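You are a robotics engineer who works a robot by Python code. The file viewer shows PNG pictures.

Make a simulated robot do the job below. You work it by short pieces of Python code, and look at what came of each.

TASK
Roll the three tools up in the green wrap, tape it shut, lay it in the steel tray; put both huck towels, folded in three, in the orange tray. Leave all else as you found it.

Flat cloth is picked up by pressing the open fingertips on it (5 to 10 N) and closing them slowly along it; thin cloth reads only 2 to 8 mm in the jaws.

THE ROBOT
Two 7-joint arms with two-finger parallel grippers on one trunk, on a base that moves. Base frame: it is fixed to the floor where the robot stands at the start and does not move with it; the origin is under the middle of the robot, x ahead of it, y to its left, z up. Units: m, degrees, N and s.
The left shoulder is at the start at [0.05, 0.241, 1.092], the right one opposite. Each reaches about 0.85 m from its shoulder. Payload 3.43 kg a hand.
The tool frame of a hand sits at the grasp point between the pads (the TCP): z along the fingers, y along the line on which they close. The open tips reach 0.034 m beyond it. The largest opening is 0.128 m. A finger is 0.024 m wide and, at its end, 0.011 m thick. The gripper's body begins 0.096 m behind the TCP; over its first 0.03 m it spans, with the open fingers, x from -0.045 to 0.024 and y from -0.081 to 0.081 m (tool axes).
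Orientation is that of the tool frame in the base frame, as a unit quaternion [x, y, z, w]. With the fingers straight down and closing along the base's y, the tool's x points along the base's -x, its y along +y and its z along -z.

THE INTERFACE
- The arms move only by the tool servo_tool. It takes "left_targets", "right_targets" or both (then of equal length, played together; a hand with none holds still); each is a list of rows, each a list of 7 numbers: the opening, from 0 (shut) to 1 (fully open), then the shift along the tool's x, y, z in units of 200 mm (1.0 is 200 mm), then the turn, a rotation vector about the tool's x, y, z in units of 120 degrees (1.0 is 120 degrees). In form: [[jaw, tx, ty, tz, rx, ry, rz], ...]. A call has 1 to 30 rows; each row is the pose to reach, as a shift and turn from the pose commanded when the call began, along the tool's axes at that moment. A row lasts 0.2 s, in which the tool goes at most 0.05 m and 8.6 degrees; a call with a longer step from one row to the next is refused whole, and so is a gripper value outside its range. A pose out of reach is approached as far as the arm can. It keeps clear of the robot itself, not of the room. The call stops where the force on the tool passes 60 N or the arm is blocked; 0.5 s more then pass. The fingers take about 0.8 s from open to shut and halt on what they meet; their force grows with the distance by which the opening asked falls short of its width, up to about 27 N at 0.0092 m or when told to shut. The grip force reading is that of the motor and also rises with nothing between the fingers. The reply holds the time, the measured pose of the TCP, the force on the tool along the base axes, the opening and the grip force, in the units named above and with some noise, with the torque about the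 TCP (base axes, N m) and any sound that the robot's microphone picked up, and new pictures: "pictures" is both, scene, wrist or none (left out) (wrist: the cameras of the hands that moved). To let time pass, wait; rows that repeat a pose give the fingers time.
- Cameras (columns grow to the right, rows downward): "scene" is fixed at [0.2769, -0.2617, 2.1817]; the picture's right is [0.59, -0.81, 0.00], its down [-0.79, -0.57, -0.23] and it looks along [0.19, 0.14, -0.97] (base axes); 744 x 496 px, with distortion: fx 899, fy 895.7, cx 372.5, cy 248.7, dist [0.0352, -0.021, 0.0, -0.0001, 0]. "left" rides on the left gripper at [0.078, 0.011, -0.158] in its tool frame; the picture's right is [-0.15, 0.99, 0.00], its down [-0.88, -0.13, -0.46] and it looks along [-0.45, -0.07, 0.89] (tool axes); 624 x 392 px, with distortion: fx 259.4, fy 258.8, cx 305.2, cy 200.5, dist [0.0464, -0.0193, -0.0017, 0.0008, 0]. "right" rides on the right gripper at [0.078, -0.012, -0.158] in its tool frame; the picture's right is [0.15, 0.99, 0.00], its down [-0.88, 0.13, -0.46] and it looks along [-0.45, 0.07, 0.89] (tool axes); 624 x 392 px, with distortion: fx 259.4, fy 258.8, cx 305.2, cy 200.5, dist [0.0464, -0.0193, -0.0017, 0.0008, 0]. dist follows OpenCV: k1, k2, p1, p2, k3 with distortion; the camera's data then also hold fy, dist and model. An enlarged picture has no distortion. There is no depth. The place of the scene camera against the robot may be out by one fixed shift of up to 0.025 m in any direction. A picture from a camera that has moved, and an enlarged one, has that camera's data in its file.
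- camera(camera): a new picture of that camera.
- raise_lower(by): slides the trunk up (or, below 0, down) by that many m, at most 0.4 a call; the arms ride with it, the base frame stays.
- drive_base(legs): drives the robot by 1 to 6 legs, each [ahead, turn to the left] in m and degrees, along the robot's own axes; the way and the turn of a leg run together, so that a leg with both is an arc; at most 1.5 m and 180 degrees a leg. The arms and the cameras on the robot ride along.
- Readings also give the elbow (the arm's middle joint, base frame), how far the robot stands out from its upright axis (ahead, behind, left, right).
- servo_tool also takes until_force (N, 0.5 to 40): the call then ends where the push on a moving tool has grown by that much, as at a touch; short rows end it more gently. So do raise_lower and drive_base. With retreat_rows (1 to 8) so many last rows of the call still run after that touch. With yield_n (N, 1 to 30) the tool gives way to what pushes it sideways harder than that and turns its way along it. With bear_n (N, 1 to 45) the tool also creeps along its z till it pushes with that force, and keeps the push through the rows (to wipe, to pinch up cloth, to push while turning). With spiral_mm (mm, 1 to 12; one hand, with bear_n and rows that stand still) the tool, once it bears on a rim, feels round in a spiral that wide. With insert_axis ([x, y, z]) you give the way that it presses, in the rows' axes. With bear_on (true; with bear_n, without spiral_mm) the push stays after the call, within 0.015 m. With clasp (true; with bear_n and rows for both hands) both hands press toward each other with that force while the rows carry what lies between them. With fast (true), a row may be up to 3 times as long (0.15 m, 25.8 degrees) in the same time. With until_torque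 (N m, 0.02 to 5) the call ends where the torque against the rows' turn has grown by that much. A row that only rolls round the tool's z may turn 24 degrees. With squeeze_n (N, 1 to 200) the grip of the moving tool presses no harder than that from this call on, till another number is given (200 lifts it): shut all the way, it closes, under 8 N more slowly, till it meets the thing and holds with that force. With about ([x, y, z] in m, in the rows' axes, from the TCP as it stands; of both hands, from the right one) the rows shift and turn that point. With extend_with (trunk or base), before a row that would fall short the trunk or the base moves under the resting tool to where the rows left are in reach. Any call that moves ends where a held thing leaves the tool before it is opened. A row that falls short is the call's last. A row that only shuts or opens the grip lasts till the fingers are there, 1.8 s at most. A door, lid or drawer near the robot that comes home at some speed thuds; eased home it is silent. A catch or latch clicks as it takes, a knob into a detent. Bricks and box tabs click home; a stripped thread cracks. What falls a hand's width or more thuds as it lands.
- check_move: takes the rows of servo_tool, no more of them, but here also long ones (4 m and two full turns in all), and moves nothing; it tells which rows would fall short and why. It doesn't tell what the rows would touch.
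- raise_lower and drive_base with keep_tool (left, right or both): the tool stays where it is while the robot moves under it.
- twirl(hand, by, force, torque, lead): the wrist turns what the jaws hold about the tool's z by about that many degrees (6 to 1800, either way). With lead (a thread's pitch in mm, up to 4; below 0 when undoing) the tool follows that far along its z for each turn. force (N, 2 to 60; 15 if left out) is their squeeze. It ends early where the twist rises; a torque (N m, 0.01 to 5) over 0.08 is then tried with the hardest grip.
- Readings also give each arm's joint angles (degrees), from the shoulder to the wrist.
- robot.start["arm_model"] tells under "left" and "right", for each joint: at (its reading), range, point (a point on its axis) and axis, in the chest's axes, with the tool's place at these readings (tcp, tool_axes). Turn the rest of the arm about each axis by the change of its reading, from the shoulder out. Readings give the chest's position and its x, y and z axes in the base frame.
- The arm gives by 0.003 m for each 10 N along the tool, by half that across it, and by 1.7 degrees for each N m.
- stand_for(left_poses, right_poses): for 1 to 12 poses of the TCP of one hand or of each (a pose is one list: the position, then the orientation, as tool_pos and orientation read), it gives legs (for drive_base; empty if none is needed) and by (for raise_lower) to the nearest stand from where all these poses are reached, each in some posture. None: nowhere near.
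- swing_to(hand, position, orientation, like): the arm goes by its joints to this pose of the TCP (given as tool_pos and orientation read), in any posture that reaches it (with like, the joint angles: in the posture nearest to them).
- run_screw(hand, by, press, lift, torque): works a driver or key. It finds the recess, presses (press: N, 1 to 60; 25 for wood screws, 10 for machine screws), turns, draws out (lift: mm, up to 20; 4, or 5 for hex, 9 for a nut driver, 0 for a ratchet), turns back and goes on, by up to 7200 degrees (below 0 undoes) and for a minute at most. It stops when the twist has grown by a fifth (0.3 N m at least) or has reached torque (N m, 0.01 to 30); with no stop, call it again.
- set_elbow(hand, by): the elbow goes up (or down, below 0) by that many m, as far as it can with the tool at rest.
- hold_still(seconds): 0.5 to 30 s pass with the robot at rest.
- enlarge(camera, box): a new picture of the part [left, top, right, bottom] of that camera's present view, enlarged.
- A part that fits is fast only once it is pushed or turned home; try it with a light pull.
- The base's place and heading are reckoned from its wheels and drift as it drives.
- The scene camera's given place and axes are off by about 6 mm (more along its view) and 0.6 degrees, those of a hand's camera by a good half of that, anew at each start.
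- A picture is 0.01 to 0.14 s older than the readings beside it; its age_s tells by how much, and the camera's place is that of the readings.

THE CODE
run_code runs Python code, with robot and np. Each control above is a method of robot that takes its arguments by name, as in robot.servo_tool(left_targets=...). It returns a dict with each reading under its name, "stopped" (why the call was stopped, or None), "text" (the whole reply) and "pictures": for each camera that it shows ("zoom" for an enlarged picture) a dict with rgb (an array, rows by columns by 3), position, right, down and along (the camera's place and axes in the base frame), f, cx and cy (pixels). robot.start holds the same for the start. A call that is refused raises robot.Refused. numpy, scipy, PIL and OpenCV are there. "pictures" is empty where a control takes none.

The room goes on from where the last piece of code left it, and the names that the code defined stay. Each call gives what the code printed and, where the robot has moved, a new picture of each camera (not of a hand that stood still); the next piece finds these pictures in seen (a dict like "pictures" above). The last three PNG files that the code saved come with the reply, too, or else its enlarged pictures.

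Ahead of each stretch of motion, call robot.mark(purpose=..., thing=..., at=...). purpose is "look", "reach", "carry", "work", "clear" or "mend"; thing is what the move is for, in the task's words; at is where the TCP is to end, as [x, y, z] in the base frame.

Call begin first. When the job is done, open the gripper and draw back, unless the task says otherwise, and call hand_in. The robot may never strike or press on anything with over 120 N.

Request:
begin()

```text
The code runs in /workdir/runs/start0.
time: 0.0
left_tool_pos: [0.2827, 0.1139, 1.1045]
left_orientation: [0.001, 1.0, 0.002, 0.0]
left_force: [0.0, 0.0, 0.0]
left_torque: [0.0, 0.0, 0.0]
left_gripper_width: 0.1282
left_finger_force: 0.1
left_joint angles: [137.2, 35.3, -90.3, 114.5, -43.6, 97.9, -97.6]
left_elbow: [0.23, 0.404, 1.286]
right_tool_pos: [0.34, -0.1527, 1.1148]
right_orientation: [0.0, 1.0, 0.0, 0.0]
right_force: [0.0, 0.0, 0.0]
right_torque: [0.0, 0.0, 0.0]
right_gripper_width: 0.1282
right_finger_force: 0.1
right_joint angles: [144.2, 37.8, -105.5, 106.2, -44.6, 97.5, -114.5]
right_elbow: [0.205, -0.416, 1.297]
trunk travel left (down, up): [-0.263, 0.138]
robot x, y, heading: [-0.0002, -0.0023, -0.1]
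stands out: [0.38, 0.28, 0.46, 0.48]
chest position: [0.0, 0.0, 1.0922]
chest axes: [[1.0, 0.0, 0.0], [0.0, 1.0, 0.0], [0.0, 0.0, 1.0]]
at 0 s; pictures: scene, right, left
```

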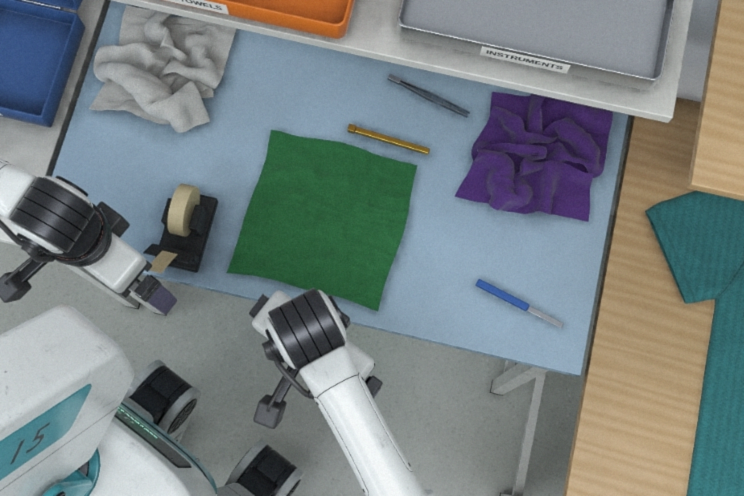

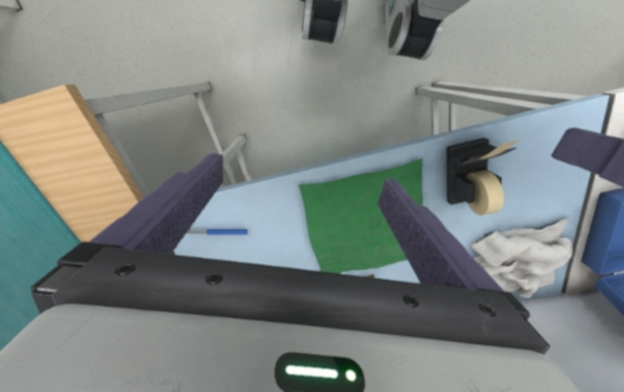

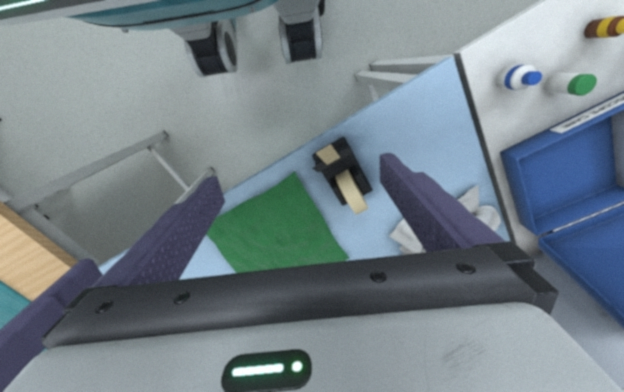

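```python
import numpy as np, cv2
from PIL import Image
print({k:(v if k!='pictures' and k!='text' else '...') for k,v in robot.start.items()})
for k,v in robot.start['pictures'].items():
    print(k,{a:b for a,b in v.items() if a!='rgb'})
r=robot.enlarge(camera='scene',box=[0,0,372,248]); Image.fromarray(r['pictures']['zoom']['rgb']).save('a.png')
print(r['text']); print({a:b for a,b in r['pictures']['zoom'].items() if a!='rgb'}, r['pictures']['zoom']['rgb'].shape)
r=robot.enlarge(camera='scene',box=[372,0,744,248]); Image.fromarray(r['pictures']['zoom']['rgb']).save('b.png')
r=robot.enlarge(camera='scene',box=[120,165,300,285]); Image.fromarray(r['pictures']['zoom']['rgb']).save('c.png')
```

```text
{'stopped': None, 'text': '...', 'time': 0.0, 'left_tool_pos': [0.2827, 0.1139, 1.1045], 'left_orientation': [0.001, 1.0, 0.002, 0.0], 'left_force': [0.0, 0.0, 0.0], 'left_torque': [0.0, 0.0, 0.0], 'left_gripper_width': 0.1282, 'left_finger_force': 0.1, 'left_joint angles': [137.2, 35.3, -90.3, 114.5, -43.6, 97.9, -97.6], 'left_elbow': [0.23, 0.404, 1.286], 'right_tool_pos': [0.34, -0.1527, 1.1148], 'right_orientation': [0.0, 1.0, 0.0, 0.0], 'right_force': [0.0, 0.0, 0.0], 'right_torque': [0.0, 0.0, 0.0], 'right_gripper_width': 0.1282, 'right_finger_force': 0.1, 'right_joint angles': [144.2, 37.8, -105.5, 106.2, -44.6, 97.5, -114.5], 'right_elbow': [0.205, -0.416, 1.297], 'trunk travel left (down, up)': [-0.263, 0.138], 'robot x, y, heading': [-0.0002, -0.0023, -0.1], 'stands out': [0.38, 0.28, 0.46, 0.48], 'chest position': [0.0, 0.0, 1.0922], 'chest axes': [[1.0, 0.0, 0.0], [0.0, 1.0, 0.0], [0.0, 0.0, 1.0]], 'pictures': '...', 'arm_model': {'left': {'at': [137.15, 35.29, -90.3, 114.53, -43.57, 97.9, -97.62], 'range': [[-66.0, 170.0], [-23.0, 147.0], [-147.0, 147.0], [2.0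, 144.0], [-164.0, 164.0], [-115.0, 115.0], [-172.0, 172.0]], 'point': [[0.05, 0.1768, 0.0], [0.05, 0.2412, 0.0], [0.1016, 0.2949, 0.0557], [0.23, 0.4039, 0.1939], [0.2559, 0.3133, 0.2211], [0.2825, 0.1129, 0.2484], [0.2826, 0.1131, 0.1934]], 'axis': [[0.0, -1.0, 0.0], [-0.7332, 0.0, 0.68], [-0.5551, -0.5777, -0.5985], [0.7311, 0.0043, -0.6822], [-0.1304, 0.9824, -0.1336], [0.9913, 0.1318, 0.0012], [-0.0007, -0.004, 1.0]], 'slides': [False, False, False, False, False, False, False], 'tcp': [0.2827, 0.1139, 0.0124], 'tool_axes': [[-1.0, 0.0009, -0.0007], [0.0009, 1.0, 0.004], [0.0007, 0.004, -1.0]]}, 'right': {'at': [144.21, 37.78, -105.52, 106.18, -44.65, 97.51, -114.52], 'range': [[-66.0, 170.0], [-23.0, 147.0], [-147.0, 147.0], [2.0, 144.0], [-164.0, 164.0], [-115.0, 115.0], [-172.0, 172.0]], 'point': [[0.05, -0.1767, 0.0], [0.05, -0.2411, 0.0], [0.093, -0.2981, 0.0596], [0.2045, -0.4158, 0.2052], [0.256, -0.3368, 0.2319], [0.3399, -0.1527, 0.2586], [0.3399, -0.1527, 0.2036]], 'axis': [[0.0, -1.0, 0.0], [0.8111, 0.0, -0.5848], [0.4622, -0.6126, 0.6411], [-0.6857, 0.2114, 0.6965], [0.4112, 0.9021, 0.131], [-0.9099, 0.4148, -0.0003], [0.0004, 0.0002, -1.0]], 'slides': [False, False, False, False, False, False, False], 'tcp': [0.34, -0.1527, 0.0226], 'tool_axes': [[-1.0, -0.0003, -0.0004], [-0.0003, 1.0, 0.0002], [0.0004, 0.0002, -1.0]]}}}
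scene {'position': array([ 0.2769, -0.2617,  2.1817]), 'right': array([ 0.5903, -0.8072,  0.    ]), 'down': array([-0.7855, -0.5745, -0.2299]), 'along': array([ 0.1856,  0.1357, -0.9732]), 'f': 899.0, 'cx': 372.5, 'cy': 248.7, 'fy': 895.7, 'dist': array([ 0.0352, -0.021 ,  0.    , -0.0001,  0.    ]), 'model': 'radial', 'age_s': 0.116}
right {'position': array([ 0.2615, -0.1644,  1.274 ]), 'right': array([-1.465e-01,  9.892e-01,  7.000e-04]), 'down': array([0.8802, 0.13  , 0.4565]), 'along': array([ 0.4514,  0.0675, -0.8897]), 'f': 259.4, 'cx': 305.2, 'cy': 200.5, 'fy': 258.8, 'dist': array([ 0.0464, -0.0193, -0.0017,  0.0008,  0.    ]), 'model': 'radial', 'age_s': 0.045}
left {'position': array([0.2044, 0.1243, 1.2636]), 'right': array([0.1476, 0.9891, 0.0045]), 'down': array([ 0.88  , -0.1334,  0.4559]), 'along': array([ 0.4514, -0.0633, -0.8901]), 'f': 259.4, 'cx': 305.2, 'cy': 200.5, 'fy': 258.8, 'dist': array([ 0.0464, -0.0193, -0.0017,  0.0008,  0.    ]), 'model': 'radial', 'age_s': 0.037}
2.01 times; it has an f, cx and cy of its own
{'position': array([ 0.2769, -0.2617,  2.1817]), 'right': array([ 0.5903, -0.8072,  0.    ]), 'down': array([-0.7855, -0.5745, -0.2299]), 'along': array([ 0.1856,  0.1357, -0.9732]), 'f': 1807.7, 'cx': 744.9, 'cy': 501.1, 'age_s': 0.116} (500, 744, 3)
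at 0 s; pictures: a.png, b.png, c.png
```

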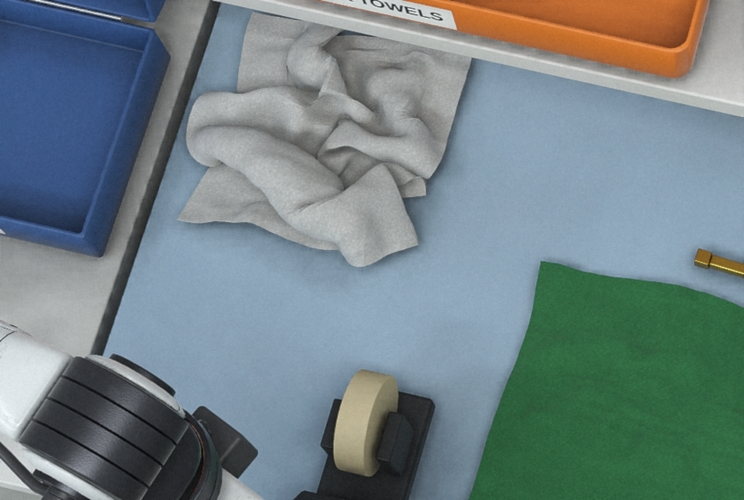

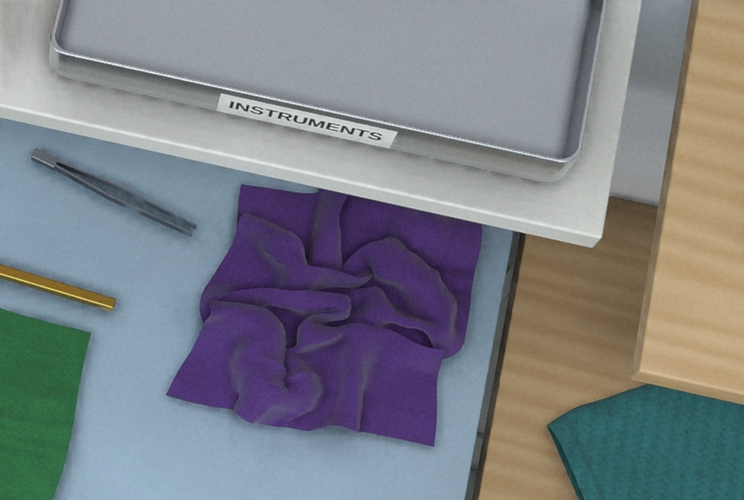

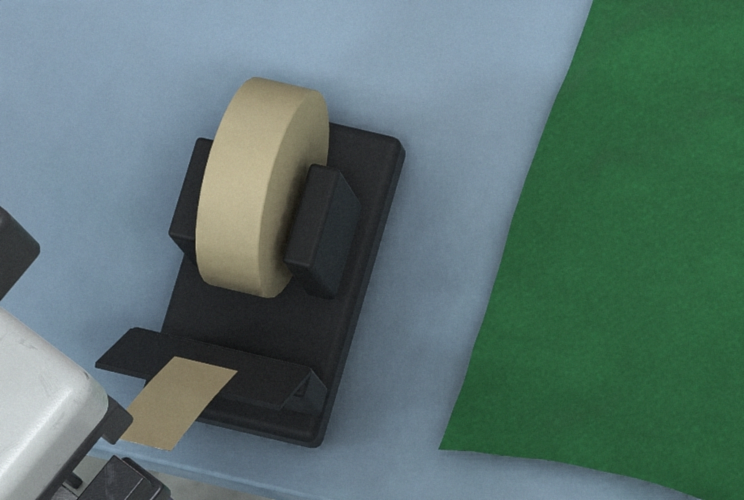

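```python
from scipy.spatial.transform import Rotation as Rot
def ray(p,u,v):
    if 'dist' in p and p.get('dist') is not None:
        K=np.array([[p['f'],0,p['cx']],[0,p.get('fy',p['f']),p['cy']],[0,0,1]])
        x,y=cv2.undistortPoints(np.array([[[u,v]]],float),K,np.array(p['dist'],float))[0,0]
    else:
        x=(u-p['cx'])/p['f']; y=(v-p['cy'])/p.get('fy',p['f'])
    d=np.array(p['along'])+x*np.array(p['right'])+y*np.array(p['down'])
    return np.array(p['position'],float),d/np.linalg.norm(d)
def onz(p,u,v,z):
    o,d=ray(p,u,v); return o+d*(z-o[2])/d[2]
def tri(*obs):
    A=np.zeros((3,3));b=np.zeros(3);rs=[]
    for p,u,v in obs:
        o,d=ray(p,u,v);M=np.eye(3)-np.outer(d,d);A+=M;b+=M@o;rs.append((o,M))
    x=np.linalg.solve(A,b)
    return x,[round(float(np.linalg.norm(M@(x-o))),4) for o,M in rs]
def proj(p,X):
    X=np.atleast_2d(np.array(X,float))-np.array(p['position'])
    c=np.stack([X@np.array(p['right']),X@np.array(p['down']),X@np.array(p['along'])],1)
    K=np.array([[p['f'],0,p['cx']],[0,p.get('fy',p['f']),p['cy']],[0,0,1]])
    d=np.array(p['dist'],float) if p.get('dist') is not None else np.zeros(5)
    return cv2.projectPoints(c,np.zeros(3),np.zeros(3),K,d)[0][:,0]
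def zoom(cam,box,fn=None):
    p=robot.enlarge(camera=cam,box=[int(b) for b in box])['pictures']['zoom']
    if fn: Image.fromarray(p['rgb']).save(fn)
    return p
np.set_printoptions(precision=4,suppress=True)
zr=zoom('right',[280,110,560,290],'a.png')
zl=zoom('left',[200,110,420,280],'b.png')
zs=zoom('scene',[200,90,480,330],'c.png')
print(zr['rgb'].shape,zl['rgb'].shape,zs['rgb'].shape)
```

```text
(388, 624, 3) (388, 624, 3) (500, 744, 3)
at 0 s; pictures: a.png, b.png, c.png
```

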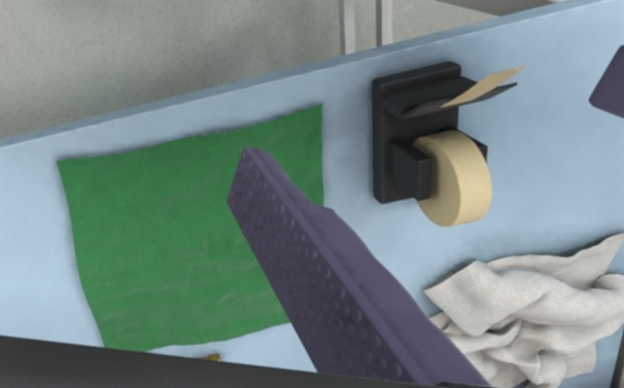

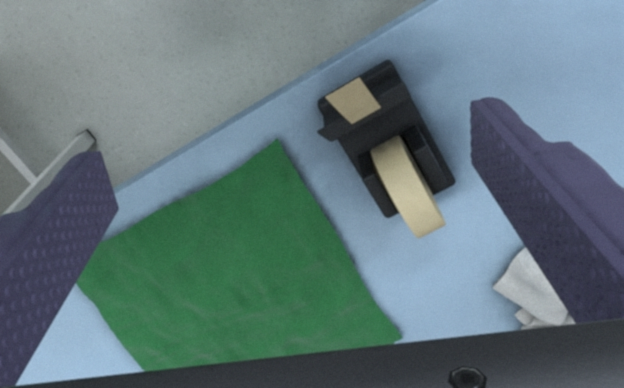

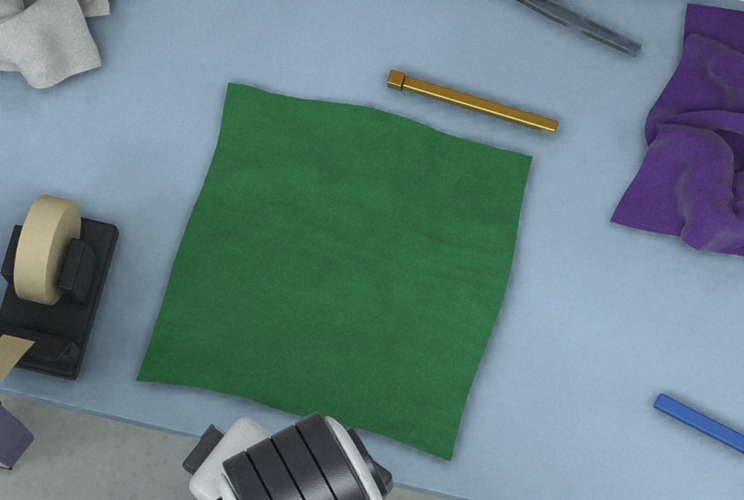

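```python
print('NL',tri((zr,322,103),(zl,278,139),(zs,136,380)), tri((zr,322,103),(zl,278,139)))
print('NR',tri((zr,57,161),(zs,451,461)))
print('FL',tri((zl,402,339),(zs,228,82)))
S=robot.start['pictures']['scene']
zt=zoom('scene',[120,165,300,285])
print('tape')
print(tri((zr,526,67),(zl,359,77)), tri((zr,441,107),(zl,352,124)))
for z in (0.80,0.82,0.84):
  print(z,[onz(S,u,v,z)[:2] for u,v in [(228,272),(378,310),(417,166),(271,130),(581,374),(632,117),(50,178),(110,2)]])
```

```text
NL (array([0.3774, 0.0843, 0.7967]), [0.0076, 0.0035, 0.0098]) (array([0.3811, 0.0807, 0.7887]), [0.0022, 0.0022])
NR (array([ 0.4609, -0.1422,  0.8217]), [0.005, 0.005])
FL (array([0.6001, 0.174 , 0.8058]), [0.0071, 0.0071])
tape
(array([0.3076, 0.1474, 0.9036]), [0.0033, 0.0033]) (array([0.3547, 0.1418, 0.8518]), [0.0023, 0.0023])
0.8 [array([0.3762, 0.0916]), array([ 0.4662, -0.1339]), array([ 0.6939, -0.0458]), array([0.6037, 0.1821]), array([ 0.5691, -0.4421]), array([ 0.9689, -0.2798]), array([0.3297, 0.417 ]), array([0.6251, 0.5392])]
0.82 [array([0.3748, 0.0865]), array([ 0.4634, -0.1358]), array([ 0.6879, -0.0489]), array([0.599 , 0.1756]), array([ 0.5648, -0.4395]), array([ 0.9589, -0.2796]), array([0.3289, 0.4071]), array([0.62  , 0.5276])]
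0.84 [array([0.3734, 0.0814]), array([ 0.4607, -0.1376]), array([ 0.6818, -0.052 ]), array([0.5943, 0.1692]), array([ 0.5606, -0.4369]), array([ 0.9489, -0.2793]), array([0.3282, 0.3973]), array([0.615, 0.516])]
at 0 s; pictures: 008_zoom.png
```

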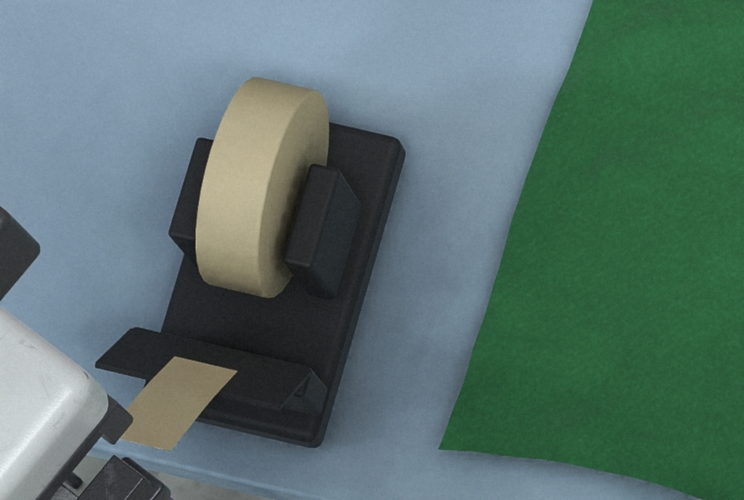

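```python
TH=np.radians(22.0)
U=np.array([np.cos(TH),np.sin(TH),0]);W=np.array([-np.sin(TH),np.cos(TH),0]);Z=np.array([0,0,1.])
def B(u,w,z): return u*U+w*W+z*Z
def T(p): p=np.array(p,float); return np.array([p@U,p@W,p[2]])
def rect(p,z,u0,u1,w0,w1,res=0.001,fn=None,grid=0.05):
    us=np.arange(u1,u0,-res);ws=np.arange(w1,w0,-res)
    WW,UU=np.meshgrid(ws,us)
    X=UU.reshape(-1,1)*U+WW.reshape(-1,1)*W+z*Z
    Xc=X-np.array(p['position'])
    c=np.stack([Xc@np.array(p['right']),Xc@np.array(p['down']),Xc@np.array(p['along'])],1)
    x=c[:,0]/c[:,2];y=c[:,1]/c[:,2]
    if p.get('dist') is not None:
        k1,k2,p1,p2,k3=p['dist'];r2=x*x+y*y;f=1+k1*r2+k2*r2*r2
        bad=r2>3
        x,y=x*f+2*p1*x*y+p2*(r2+2*x*x),y*f+p1*(r2+2*y*y)+2*p2*x*y
        x[bad]=1e3
    x[c[:,2]<=0]=1e3
    mx=(x*p['f']+p['cx']).reshape(UU.shape).astype(np.float32);my=(y*p.get('fy',p['f'])+p['cy']).reshape(UU.shape).astype(np.float32)
    im=cv2.remap(np.ascontiguousarray(p['rgb']),mx,my,cv2.INTER_CUBIC)
    if grid:
        ov=im.copy()
        for u in np.arange(np.ceil(u0/grid)*grid,u1,grid):
            r=int(round((u1-u)/res));cv2.line(ov,(0,r),(im.shape[1],r),(255,255,0),1)
        for w in np.arange(np.ceil(w0/grid)*grid,w1,grid):
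            c=int(round((w1-w)/res));cv2.line(ov,(c,0),(c,im.shape[0]),(255,255,0),1)
        im=cv2.addWeighted(ov,0.25,im,0.75,0)
        for u in np.arange(np.ceil(u0/grid)*grid,u1,grid):
            r=int(round((u1-u)/res));cv2.putText(im,'%.2f'%u,(0,r-2),0,0.38,(255,0,0),1)
        for w in np.arange(np.ceil(w0/grid)*grid,w1,grid):
            c=int(round((w1-w)/res));cv2.putText(im,'%.2f'%w,(c-16,10),0,0.36,(255,0,0),1)
    if fn: Image.fromarray(im).save(fn)
    return im
rect(S,0.80,0.25,1.05,-0.75,0.45,0.001,'a.png')
zr=zoom('right',[420,80,624,392],'b.png')
zl=zoom('left',[400,0,624,392],'c.png')
```

```text
at 0 s; pictures: a.png, b.png, c.png
```

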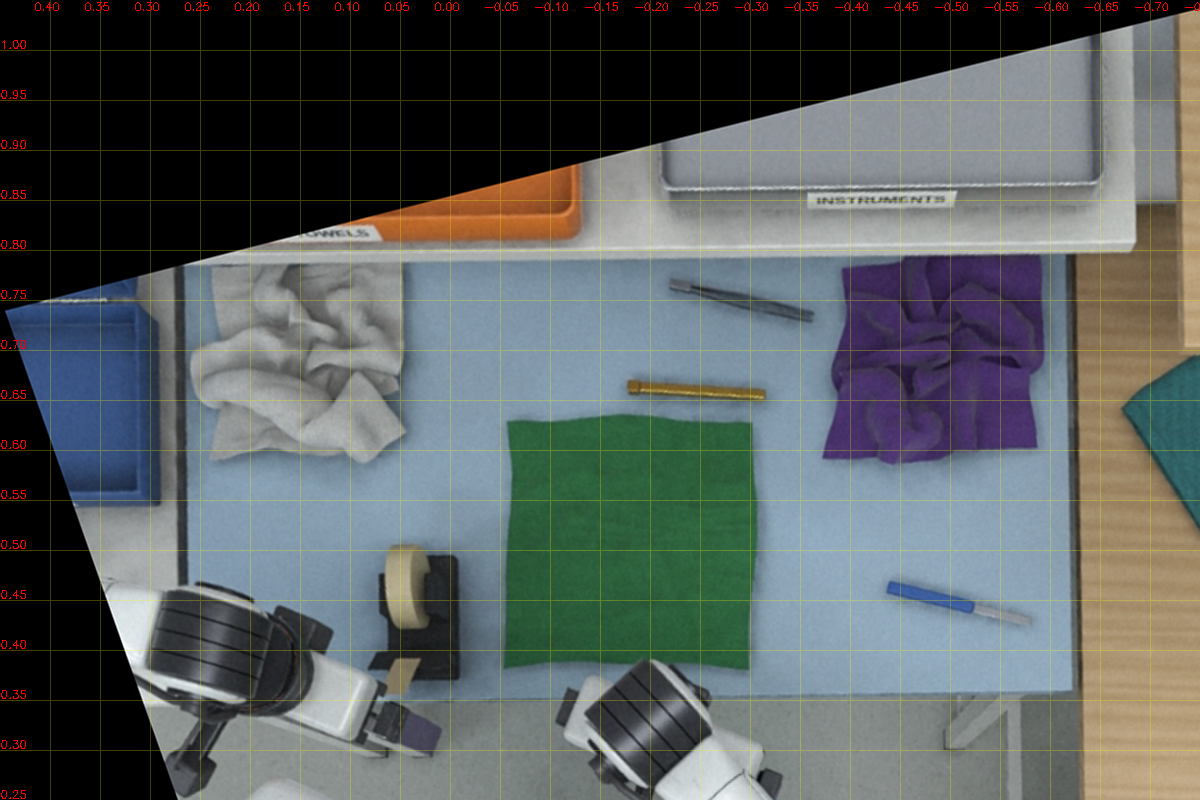

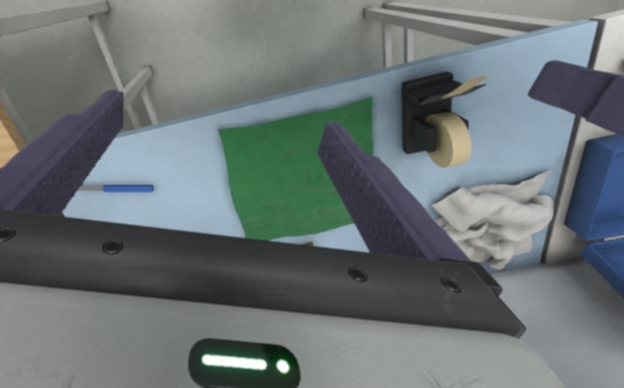

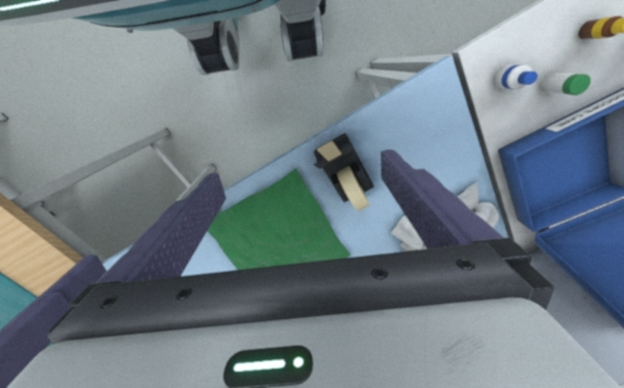

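```python
ST={}
def upd(r):
    for k,v in r.items():
        if k not in('text','pictures'): ST[k]=v
    return r
upd(robot.start)
def show(r=None):
    s=''
    for h in('left','right'):
        R=Rot.from_quat(ST[h+'_orientation']).as_matrix()
        s+='%s T=%s x=%s z=%s w=%.4f ff=%s F=%s J=%s elbow=%s\n'%(h,T(ST[h+'_tool_pos']),np.round(T(R[:,0]),2),np.round(T(R[:,2]),2),ST[h+'_gripper_width'],ST[h+'_finger_force'],np.round(T(ST[h+'_force']),1),ST[h+'_joint angles'],np.round(T(ST[h+'_elbow']),2))
    print(s+'t=%s stopped=%s chest=%s'%(ST['time'],ST.get('stopped'),T(ST['chest position'])))
tgt=B(0.10,-0.18,0)
ang=np.degrees(np.arctan2(tgt[1]+0.002,tgt[0]));dist=np.hypot(tgt[0],tgt[1]+0.002)
print(ang,dist)
robot.mark(purpose='reach',thing='the three tools',at=list(B(0.44,-0.33,1.11)))
r=upd(robot.drive_base(legs=[[0,ang],[dist,0],[0,22-ang]]))
print(r['text']);show()
```

```text
-38.509925746698265 0.20466135507730393
time: 6.2
left_tool_pos: [0.3779, 0.0865, 1.1045]
left_orientation: [-0.187, 0.982, 0.002, 0.0]
left_force: [-0.7, 1.4, 1.1]
left_torque: [-0.32, -0.07, 0.07]
left_gripper_width: 0.1282
left_finger_force: 0.1
left_joint angles: [137.0, 35.3, -90.2, 114.5, -43.6, 97.9, -97.6]
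left_elbow: [0.223, 0.337, 1.286]
right_tool_pos: [0.5287, -0.1405, 1.1148]
right_orientation: [-0.187, 0.982, 0.0, 0.0]
right_force: [-0.5, 1.1, -0.2]
right_torque: [-0.17, -0.02, 0.12]
right_gripper_width: 0.1282
right_finger_force: 0.0
right_joint angles: [144.2, 37.8, -105.4, 106.2, -44.7, 97.6, -114.4]
right_elbow: [0.5, -0.435, 1.297]
trunk travel left (down, up): [-0.263, 0.138]
robot x, y, heading: [0.1593, -0.1263, 21.5]
stands out: [0.38, 0.28, 0.46, 0.48]
chest position: [0.1566, -0.1231, 1.0921]
chest axes: [[0.9302, 0.3671, 0.0], [-0.3671, 0.9302, 0.0003], [0.0001, -0.0003, 1.0]]
left T=[ 0.3828 -0.0614  1.1045] x=[-1.    0.01 -0.  ] z=[ 0.  0. -1.] w=0.1282 ff=0.1 F=[-0.1  1.6  1.1] J=[137.0, 35.3, -90.2, 114.5, -43.6, 97.9, -97.6] elbow=[0.33 0.23 1.29]
right T=[ 0.4376 -0.3283  1.1148] x=[-1.    0.01 -0.  ] z=[ 0.  0. -1.] w=0.1282 ff=0.0 F=[-0.1  1.2 -0.2] J=[144.2, 37.8, -105.4, 106.2, -44.7, 97.6, -114.4] elbow=[ 0.3  -0.59  1.3 ]
t=6.2 stopped=None chest=[ 0.0991 -0.1728  1.0921]
at 6 s; pictures: scene, right, left
```

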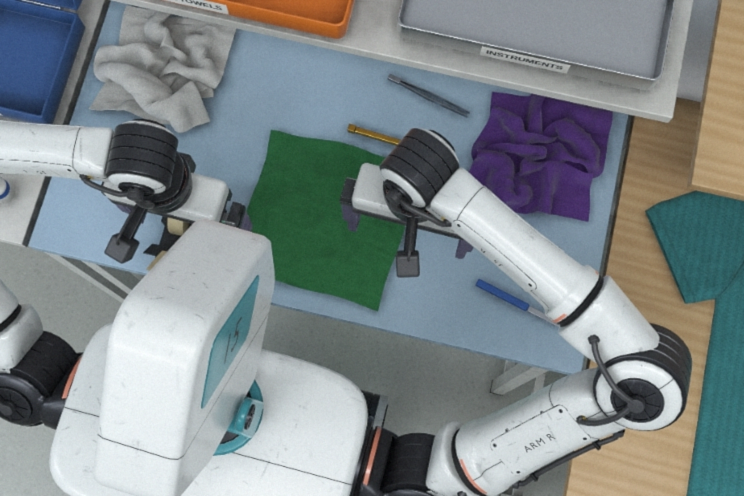

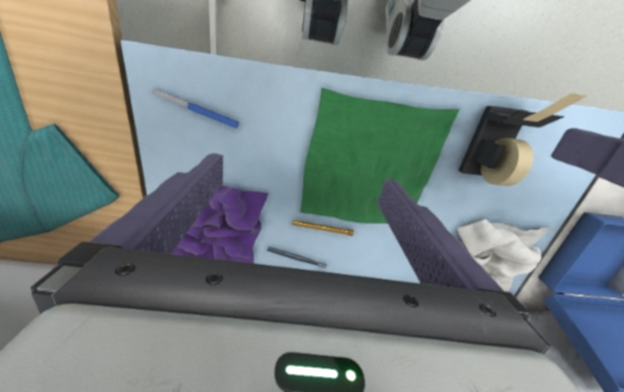

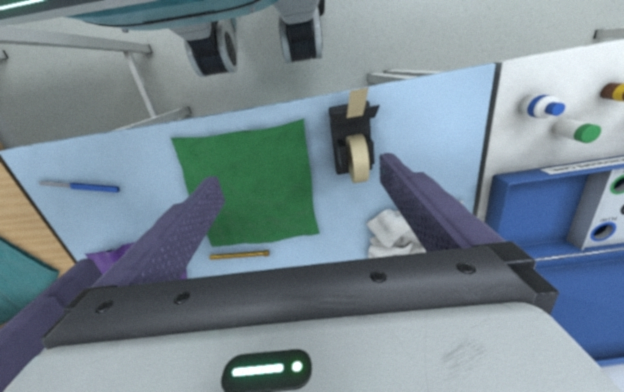

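```python
P1=dict(seen)
a1=zoom('right',[140,60,300,160],'a.png')
a2=zoom('right',[245,195,385,285],'b.png')
a3=zoom('right',[455,85,615,190],'c.png')
```

```text
at 6 s; pictures: a.png, b.png, c.png
```

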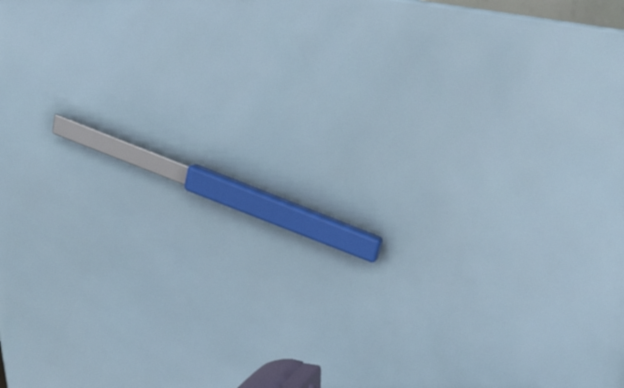

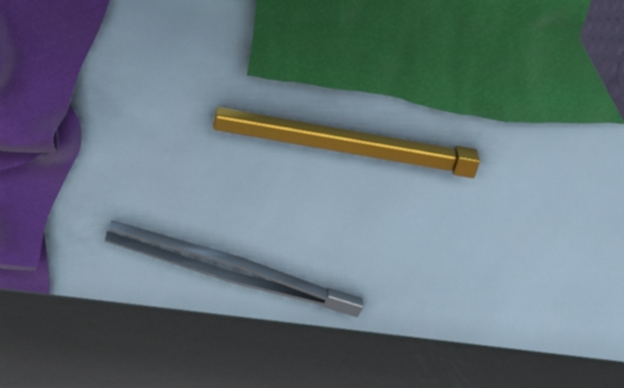

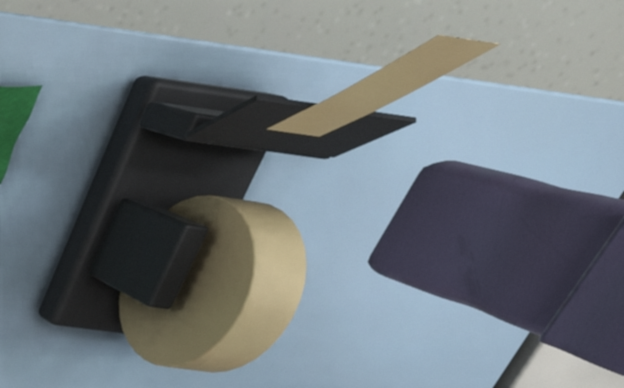

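```python
b1=zoom('left',[280,80,440,190],'a.png')
b2=zoom('left',[20,110,340,290],'b.png')
rect(P1['right'],0.80,0.3,0.9,-0.7,0.3,0.001,'c.png');
```

```text
at 6 s; pictures: a.png, b.png, c.png
```

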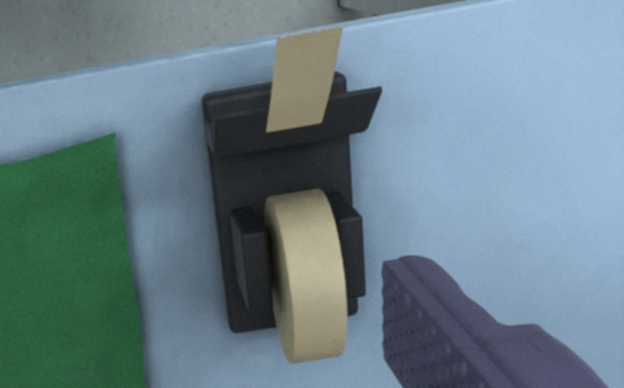

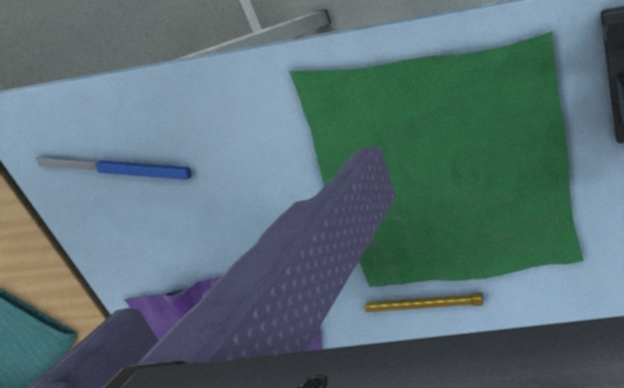

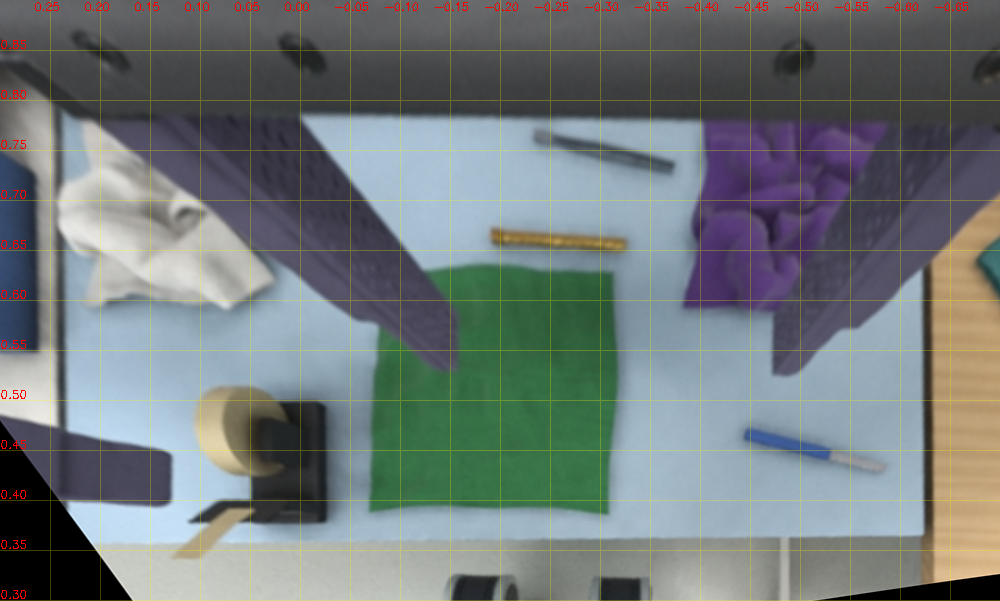

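```python
def tt(*o):
    x,e=tri(*o);return T(x),e
print('tape top-L',tt((a3,499,44),(b1,342,28)))
print('tape top-R',tt((a3,436,36),(b1,277,38)))
print('tape bot-L',tt((a3,319,136),(b1,322,124)))
print('tape bot-R',tt((a3,267,129),(b1,266,132)))
print('ledge top L',tt((a3,416,120),(b1,381,87)))
print('ledge bot L',tt((a3,329,157),(b1,369,129)))
print('wrap NL',tt((a3,42,86),(b1,115,133)))
print('wrap NR',tt((P1['right'],322,88),(b2,290,71)))
print('wrap FR',tt((a2,248,74),(b2,369,286)))
print('scalpel tip',tt((a1,55,123),(b2,38,160)))
print('scalpel end',tt((a1,379,251),(b2,190,173)))
print('gold R',tt((a2,215,120),(b2,366,307)))
print('gold L',tt((a2,478,164),(b2,483,298)))
for z in (0.79,0.80):
  print(z,'scalp',T(onz(a1,55,124,z+.003)),T(onz(a1,187,177,z+.006)),T(onz(a1,378,251,z+.006)))
  print(z,'gold',T(onz(a2,215,120,z+.005)),T(onz(a2,478,163,z+.005)))
  print(z,'tw',T(onz(a2,108,231,z+.005)),T(onz(a2,361,305,z+.005)))
```

```text
tape top-L (array([0.3434, 0.027 , 0.9051]), [0.0023, 0.0023])
tape top-R (array([0.3436, 0.0039, 0.9043]), [0.0028, 0.0028])
tape bot-L (array([0.386 , 0.0284, 0.8498]), [0.0022, 0.0022])
tape bot-R (array([0.3858, 0.0042, 0.8507]), [0.0027, 0.0027])
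ledge top L (array([0.3728, 0.0503, 0.8655]), [0.0029, 0.0029])
ledge bot L (array([0.395 , 0.0526, 0.8325]), [0.0024, 0.0024])
wrap NL (array([ 0.3862, -0.0621,  0.7897]), [0.0027, 0.0027])
wrap NR (array([ 0.3844, -0.3061,  0.7869]), [0.0034, 0.0034])
wrap FR (array([ 0.6309, -0.3119,  0.7888]), [0.0037, 0.0037])
scalpel tip (array([ 0.4313, -0.5939,  0.7816]), [0.0038, 0.0038])
scalpel end (array([ 0.4676, -0.4481,  0.7842]), [0.0033, 0.0033])
gold R (array([ 0.6597, -0.325 ,  0.7888]), [0.0039, 0.0039])
gold L (array([ 0.6669, -0.1873,  0.7905]), [0.0035, 0.0035])
0.79 scalp [ 0.4337 -0.5876  0.793 ] [ 0.4476 -0.5305  0.796 ] [ 0.4684 -0.4456  0.796 ]
0.79 gold [ 0.6603 -0.3245  0.795 ] [ 0.6675 -0.1877  0.795 ]
0.79 tw [ 0.737  -0.3728  0.795 ] [ 0.7685 -0.2308  0.795 ]
0.8 scalp [ 0.4322 -0.5825  0.803 ] [ 0.4458 -0.5265  0.806 ] [ 0.4661 -0.4433  0.806 ]
0.8 gold [ 0.654  -0.3248  0.805 ] [ 0.661  -0.1909  0.805 ]
0.8 tw [ 0.7291 -0.3721  0.805 ] [ 0.7599 -0.2331  0.805 ]
at 6 s; pictures: none, as the robot has not moved
```

```python
from scipy.spatial.transform import Slerp
from scipy.interpolate import PchipInterpolator
ZT=0.788
RT=Rot.from_euler('z',TH)   # table->base
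R0=Rot.from_quat([0,1,0,0])
def ori(yaw=0,fwd=0,left=0):
    # table-frame orientation: yaw about up, then fingers swung toward +u (fwd) and toward +w (left)
    return Rot.from_euler('x',left,degrees=True)*Rot.from_euler('y',-fwd,degrees=True)*Rot.from_euler('z',yaw,degrees=True)*R0
def cur(h):
    return T(ST[h+'_tool_pos']),RT.inv()*Rot.from_quat(ST[h+'_orientation'])
JAW={'left':1.0,'right':1.0}
def K(p=None,R=None,w=None): return (None if p is None else np.array(p,float),R,w)
def dense(h,keys,N=400,knots=None):
    p,R=cur(h);j=JAW[h];P=[p];Rs=[R];Js=[j]
    for kp,kR,kw in keys:
        P.append(P[-1] if kp is None else kp);Rs.append(Rs[-1] if kR is None else kR);Js.append(Js[-1] if kw is None else min(1,max(0,kw/0.128)))
    return np.array(P),Rs,np.array(Js)
def plan(left=None,right=None,v=0.04,wdeg=7.5,ease=True,smooth=True,nmin=1):
    D={h:dense(h,k) for h,k in(('left',left),('right',right)) if k}
    n=max(len(d[0]) for d in D.values())
    for h,(P,Rs,Js) in list(D.items()):
        while len(P)<n: P=np.vstack([P,P[-1]]);Rs=Rs+[Rs[-1]];Js=np.append(Js,Js[-1])
        D[h]=(P,Rs,Js)
    seg=np.zeros(n-1)
    for P,Rs,Js in D.values():
        for i in range(n-1):
            seg[i]=max(seg[i],np.linalg.norm(P[i+1]-P[i])/v,np.degrees((Rs[i].inv()*Rs[i+1]).magnitude())/wdeg,abs(Js[i+1]-Js[i])/0.3,0.3)
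    t=np.concatenate([[0],np.cumsum(seg)])
    N=max(nmin,int(np.ceil(t[-1]*(1.12 if ease else 1))))
    while True:
        s=np.arange(1,N+1)/N
        if ease and N>=4:
            vel=np.ones(N);vel[0]=0.55;vel[-1]=0.4;vel[-2]=0.8;s=np.cumsum(vel)/vel.sum()
        ts=np.clip(s*t[-1],0,t[-1]);out={};ok=True
        for h,(P,Rs,Js) in D.items():
            pp=PchipInterpolator(t,P)(ts) if (smooth and n>2) else np.stack([np.interp(ts,t,P[:,k]) for k in range(3)],1)
            rr=Slerp(t,Rot.concatenate(Rs))(ts);jj=np.interp(ts,t,Js)
            a=np.vstack([P[0],pp]);ra=Rot.concatenate([Rs[0],rr])
            if np.linalg.norm(np.diff(a,axis=0),axis=1).max()>0.049 or np.degrees((ra[:-1].inv()*ra[1:]).magnitude()).max()>8.4: ok=False
            out[h]=(pp,rr,jj)
        if ok: return out
        N+=1
def torows(h,pp,rr,jj,base=None):
    p0,Rb=base if base is not None else cur(h)
    sh=Rb.inv().apply(np.array(pp)-p0)/0.2
    rv=np.degrees((Rb.inv()*rr).as_rotvec())/120
    return [[float(j)]+[float(x) for x in a]+[float(x) for x in b] for j,a,b in zip(jj,np.atleast_2d(sh),np.atleast_2d(rv))]
def check(pl):
    N=len(next(iter(pl.values()))[2]);idx=np.unique(np.round(np.linspace(0,N-1,min(N,30))).astype(int))
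    r=robot.check_move(**{h+'_targets':torows(h,d[0][idx],d[1][idx],d[2][idx]) for h,d in pl.items()})
    print('rows',N,'check:',r['text']);return r
def run(pl,quiet=False,**kw):
    N=len(next(iter(pl.values()))[2]);nc=int(np.ceil(N/30));sz=int(np.ceil(N/nc));base={h:cur(h) for h in pl}
    for i in range(0,N,sz):
        a={h+'_targets':torows(h,d[0][i:i+sz],d[1][i:i+sz],d[2][i:i+sz],base[h]) for h,d in pl.items()}
        r=upd(robot.servo_tool(**a,**kw))
        for h,d in pl.items():
            k=min(N,i+sz)-1;JAW[h]=float(d[2][k]);base[h]=(d[0][k],d[1][k])
        extra=[l for l in r['text'].split('\n') if not l.startswith(('left_','right_','time','trunk travel','robot x','stands out','chest'))]
        if extra: print('  >>',extra)
        if r['stopped']: break
    if not quiet: show()
    return r
def go(left=None,right=None,v=0.04,wdeg=7.5,ease=True,smooth=True,nmin=1,quiet=False,**kw):
    return run(plan(left,right,v,wdeg,ease,smooth,nmin),quiet=quiet,**kw)
def mark(purpose,thing,p): robot.mark(purpose=purpose,thing=thing,at=[float(x) for x in B(*p)])
pl=plan(left=[K([0.48,0.0,1.24],ori(0,40))],right=[K([0.454,-0.505,0.90],ori(-103.7),0.04)])
check(pl);
check(plan(right=[K([0.454,-0.505,0.90],ori(76.3),0.04)]));
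```

```text
rows 16 check: every row is in reach
rows 12 check: right hand would fall short: row 9, 10, 11, 12 (row 9: joint 6, 7 at its end (1 is at the shoulder); short by 0.023 m and 6.0 degrees; another posture of the arm reaches the last pose; with extend_with the robot looks for a place from which the rows are in reach)
at 6 s; pictures: scene
```

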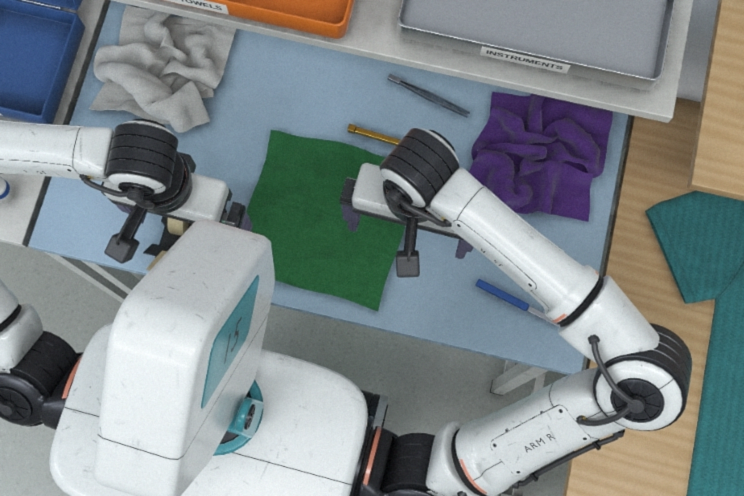

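```python
mark('reach','the scalpel (one of the three tools)',[0.454,-0.505,0.87])
r=go(left=[K([0.48,0.0,1.24],ori(0,40))],right=[K([0.454,-0.505,0.87],ori(-103.7),0.04)])
```

```text
>> ["left joints allow a turn about the tool's z of: [60.0, -290.0]", "right joints allow a turn about the tool's z of: [200.0, -140.0]"]
left T=[0.4801 0.0005 1.2402] x=[-0.77  0.   -0.64] z=[ 0.64 -0.   -0.77] w=0.1282 ff=0.0 F=[-1.1  0.4 -0.9] J=[148.2, 44.1, -85.9, 110.6, -71.6, 100.9, -111.1] elbow=[0.28 0.27 1.29]
right T=[ 0.4537 -0.5048  0.87  ] x=[0.24 0.97 0.  ] z=[ 0.  0. -1.] w=0.0392 ff=0.0 F=[-0.3  1.9 -0.3] J=[123.0, 74.5, -123.7, 124.5, -84.1, 83.7, -29.5] elbow=[ 0.23 -0.71  1.14]
t=10.0 stopped=None chest=[ 0.0991 -0.1725  1.0915]
at 10 s; pictures: scene, right, left
```

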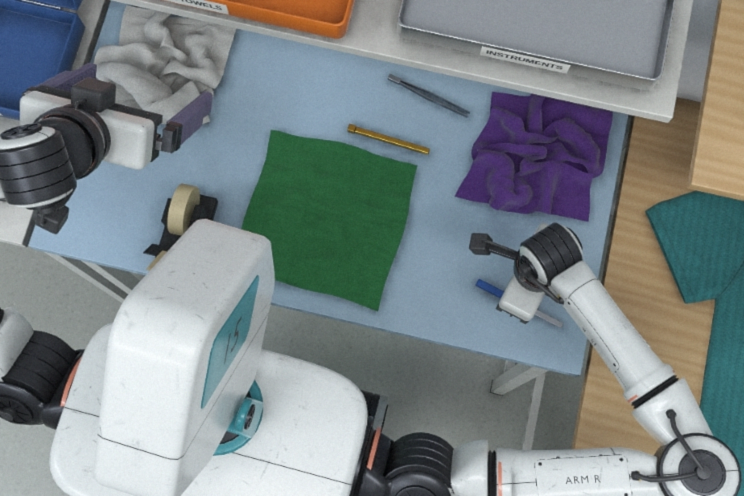

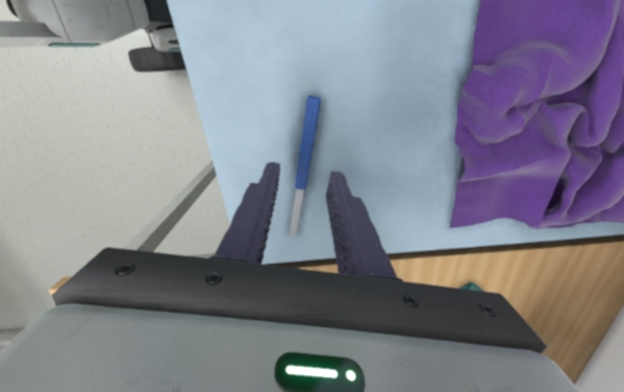

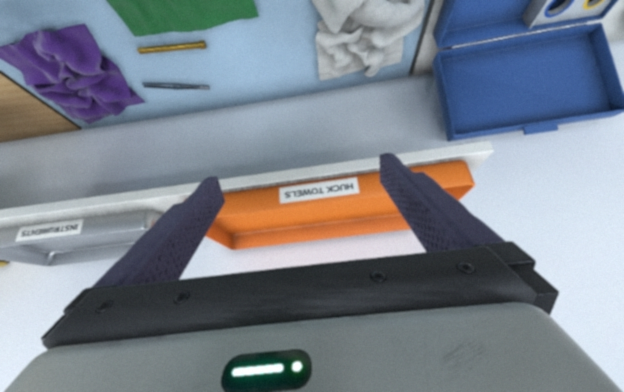

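```python
P2=dict(seen)
c1=zoom('left',[0,150,240,300],'a.png')
c2=zoom('left',[200,110,510,300],'b.png')
c3=zoom('scene',[150,0,450,200],'c.png')
c4=zoom('scene',[400,0,700,200])
```

```text
at 10 s; pictures: a.png, b.png, c.png
```

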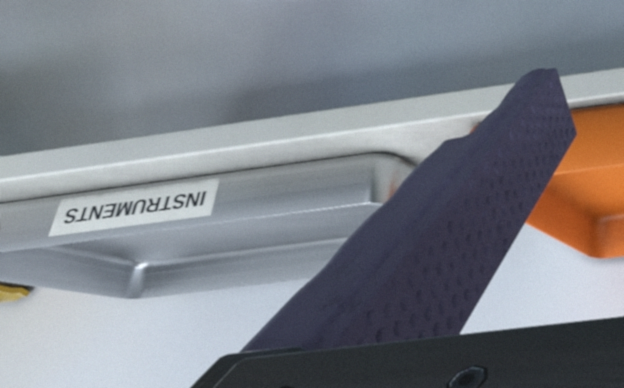

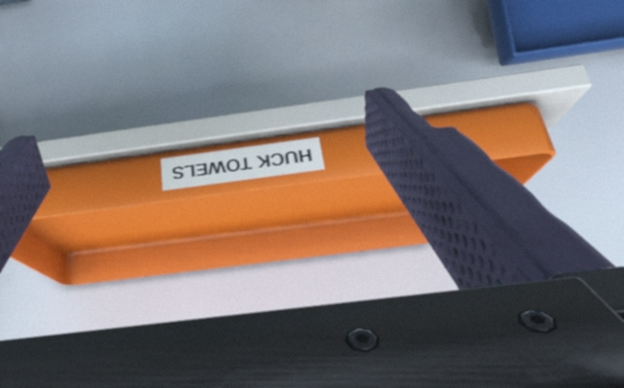

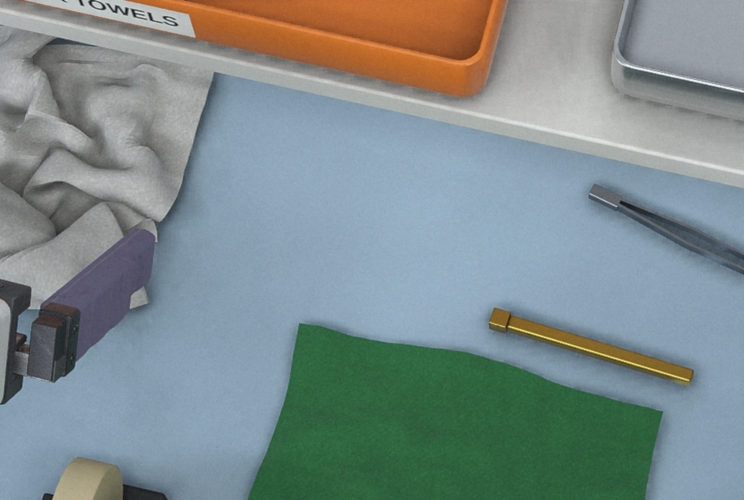

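```python
print('huck label bottom right',tt((c2,160,158),(c3,196,38)))
print('huck label top right',tt((c2,163,191),(c3,190,15)))
print('instr label bottom left',tt((c1,219,179),(S,480,55)))
print('instr label top left',tt((c1,210,215),(S,482,46)))
print('instr label bottom right',tt((c1,59,200),(S,568,74)))
print('instr label top right',tt((c1,48,237),(S,571,65)))
# scene camera offset on table
for n,(u,v) in dict(NL=(136,380),NR=(451,461),FR=(532,157)).items(): print(n,T(onz(zs,u,v,ZT)))
for z in (1.10,1.12,1.14):
    print(z,'shelf front low',T(onz(c2,300,115,z)),T(onz(c3,400,107,z)),'top',T(onz(c2,300,131,z+0.02)),T(onz(c3,400,96,z+0.02)))
d1=zoom('right',[225,80,385,250],'a.png')
print('purple far corners',T(onz(P2['left'],143,103,ZT)),T(onz(P2['left'],88,123,ZT)),'table far',T(onz(P2['left'],78,130,ZT)),T(onz(P2['left'],410,76,ZT)))
rect(P2['left'],ZT,0.5,1.0,-0.7,0.4,0.001,'b.png');
```

```text
huck label bottom right (array([ 0.6406, -0.0433,  1.1522]), [0.0045, 0.0045])
huck label top right (array([ 0.6411, -0.0433,  1.176 ]), [0.0037, 0.0037])
instr label bottom left (array([ 0.6661, -0.3569,  1.1478]), [0.003, 0.003])
instr label top left (array([ 0.6666, -0.3568,  1.1706]), [0.0035, 0.0035])
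instr label bottom right (array([ 0.6688, -0.4676,  1.1456]), [0.0027, 0.0027])
instr label top right (array([ 0.6691, -0.4662,  1.1695]), [0.0031, 0.0031])
NL [ 0.3839 -0.0514  0.788 ]
NR [ 0.3822 -0.2991  0.788 ]
FR [ 0.6312 -0.302   0.788 ]
1.1 shelf front low [0.6969 0.0582 1.1   ] [ 0.6557 -0.1386  1.1   ] top [0.6861 0.0547 1.12  ] [ 0.6525 -0.1409  1.12  ]
1.12 shelf front low [0.6613 0.054  1.12  ] [ 0.6465 -0.1425  1.12  ] top [0.6479 0.0504 1.14  ] [ 0.6432 -0.1447  1.14  ]
1.14 shelf front low [0.6256 0.0497 1.14  ] [ 0.6374 -0.1463  1.14  ] top [0.6096 0.046  1.16  ] [ 0.6339 -0.1486  1.16  ]
purple far corners [ 0.7874 -0.4062  0.788 ] [ 0.8244 -0.587   0.788 ] table far [ 0.8434 -0.6341  0.788 ] [0.8406 0.2685 0.788 ]
at 10 s; pictures: a.png, b.png
```

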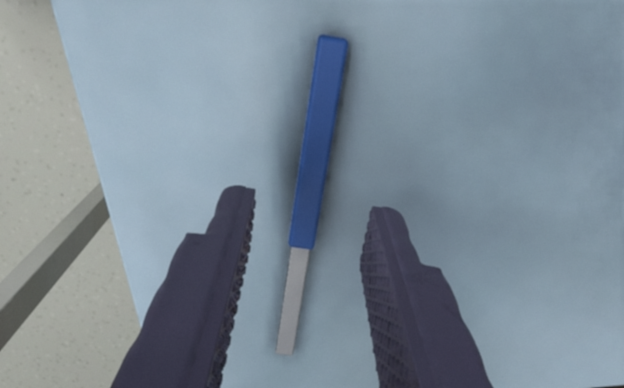

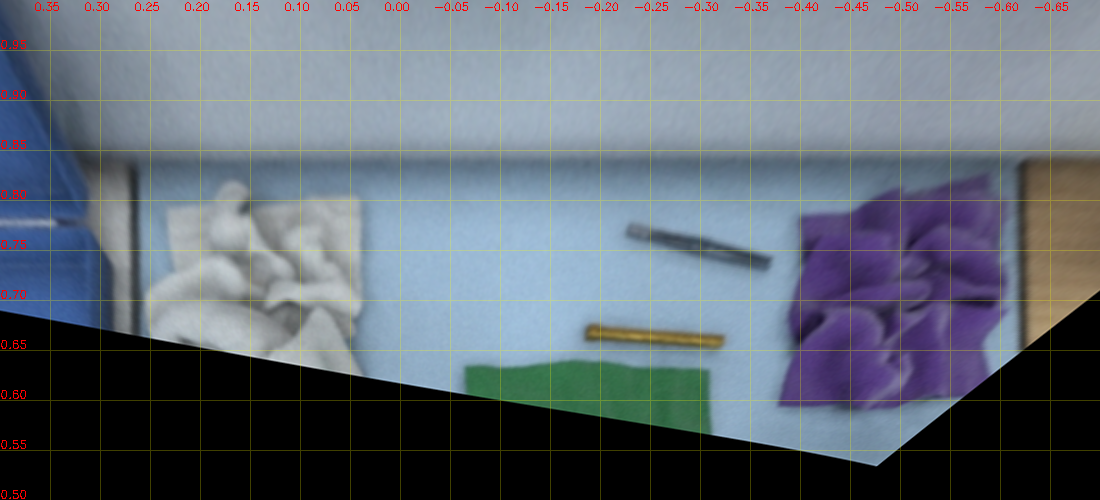

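```python
for n,(u,v,z) in dict(endL=(319,35,.008),endR=(348,39,.008),jL=(289,245,.008),jR=(313,248,.008),tipL=(277,353,.004),tipR=(292,354,.004)).items(): print(n,T(onz(d1,u,v,ZT+z)))
print(tt((d1,333,37),(a1,378,251)),tt((d1,301,247),(a1,187,178)),tt((d1,284,353),(a1,54,124)))
```

```text
endL [ 0.4608 -0.4477  0.796 ]
endR [ 0.4712 -0.4501  0.796 ]
jL [ 0.4405 -0.5301  0.796 ]
jR [ 0.4506 -0.5324  0.796 ]
tipL [ 0.4281 -0.5876  0.792 ]
tipR [ 0.4352 -0.5888  0.792 ]
(array([ 0.4669, -0.4469,  0.7979]), [0.0021, 0.0021]) (array([ 0.4461, -0.5265,  0.8066]), [0.0002, 0.0002]) (array([ 0.4325, -0.5844,  0.7984]), [0.0008, 0.0008])
at 10 s; pictures: none, as the robot has not moved
```

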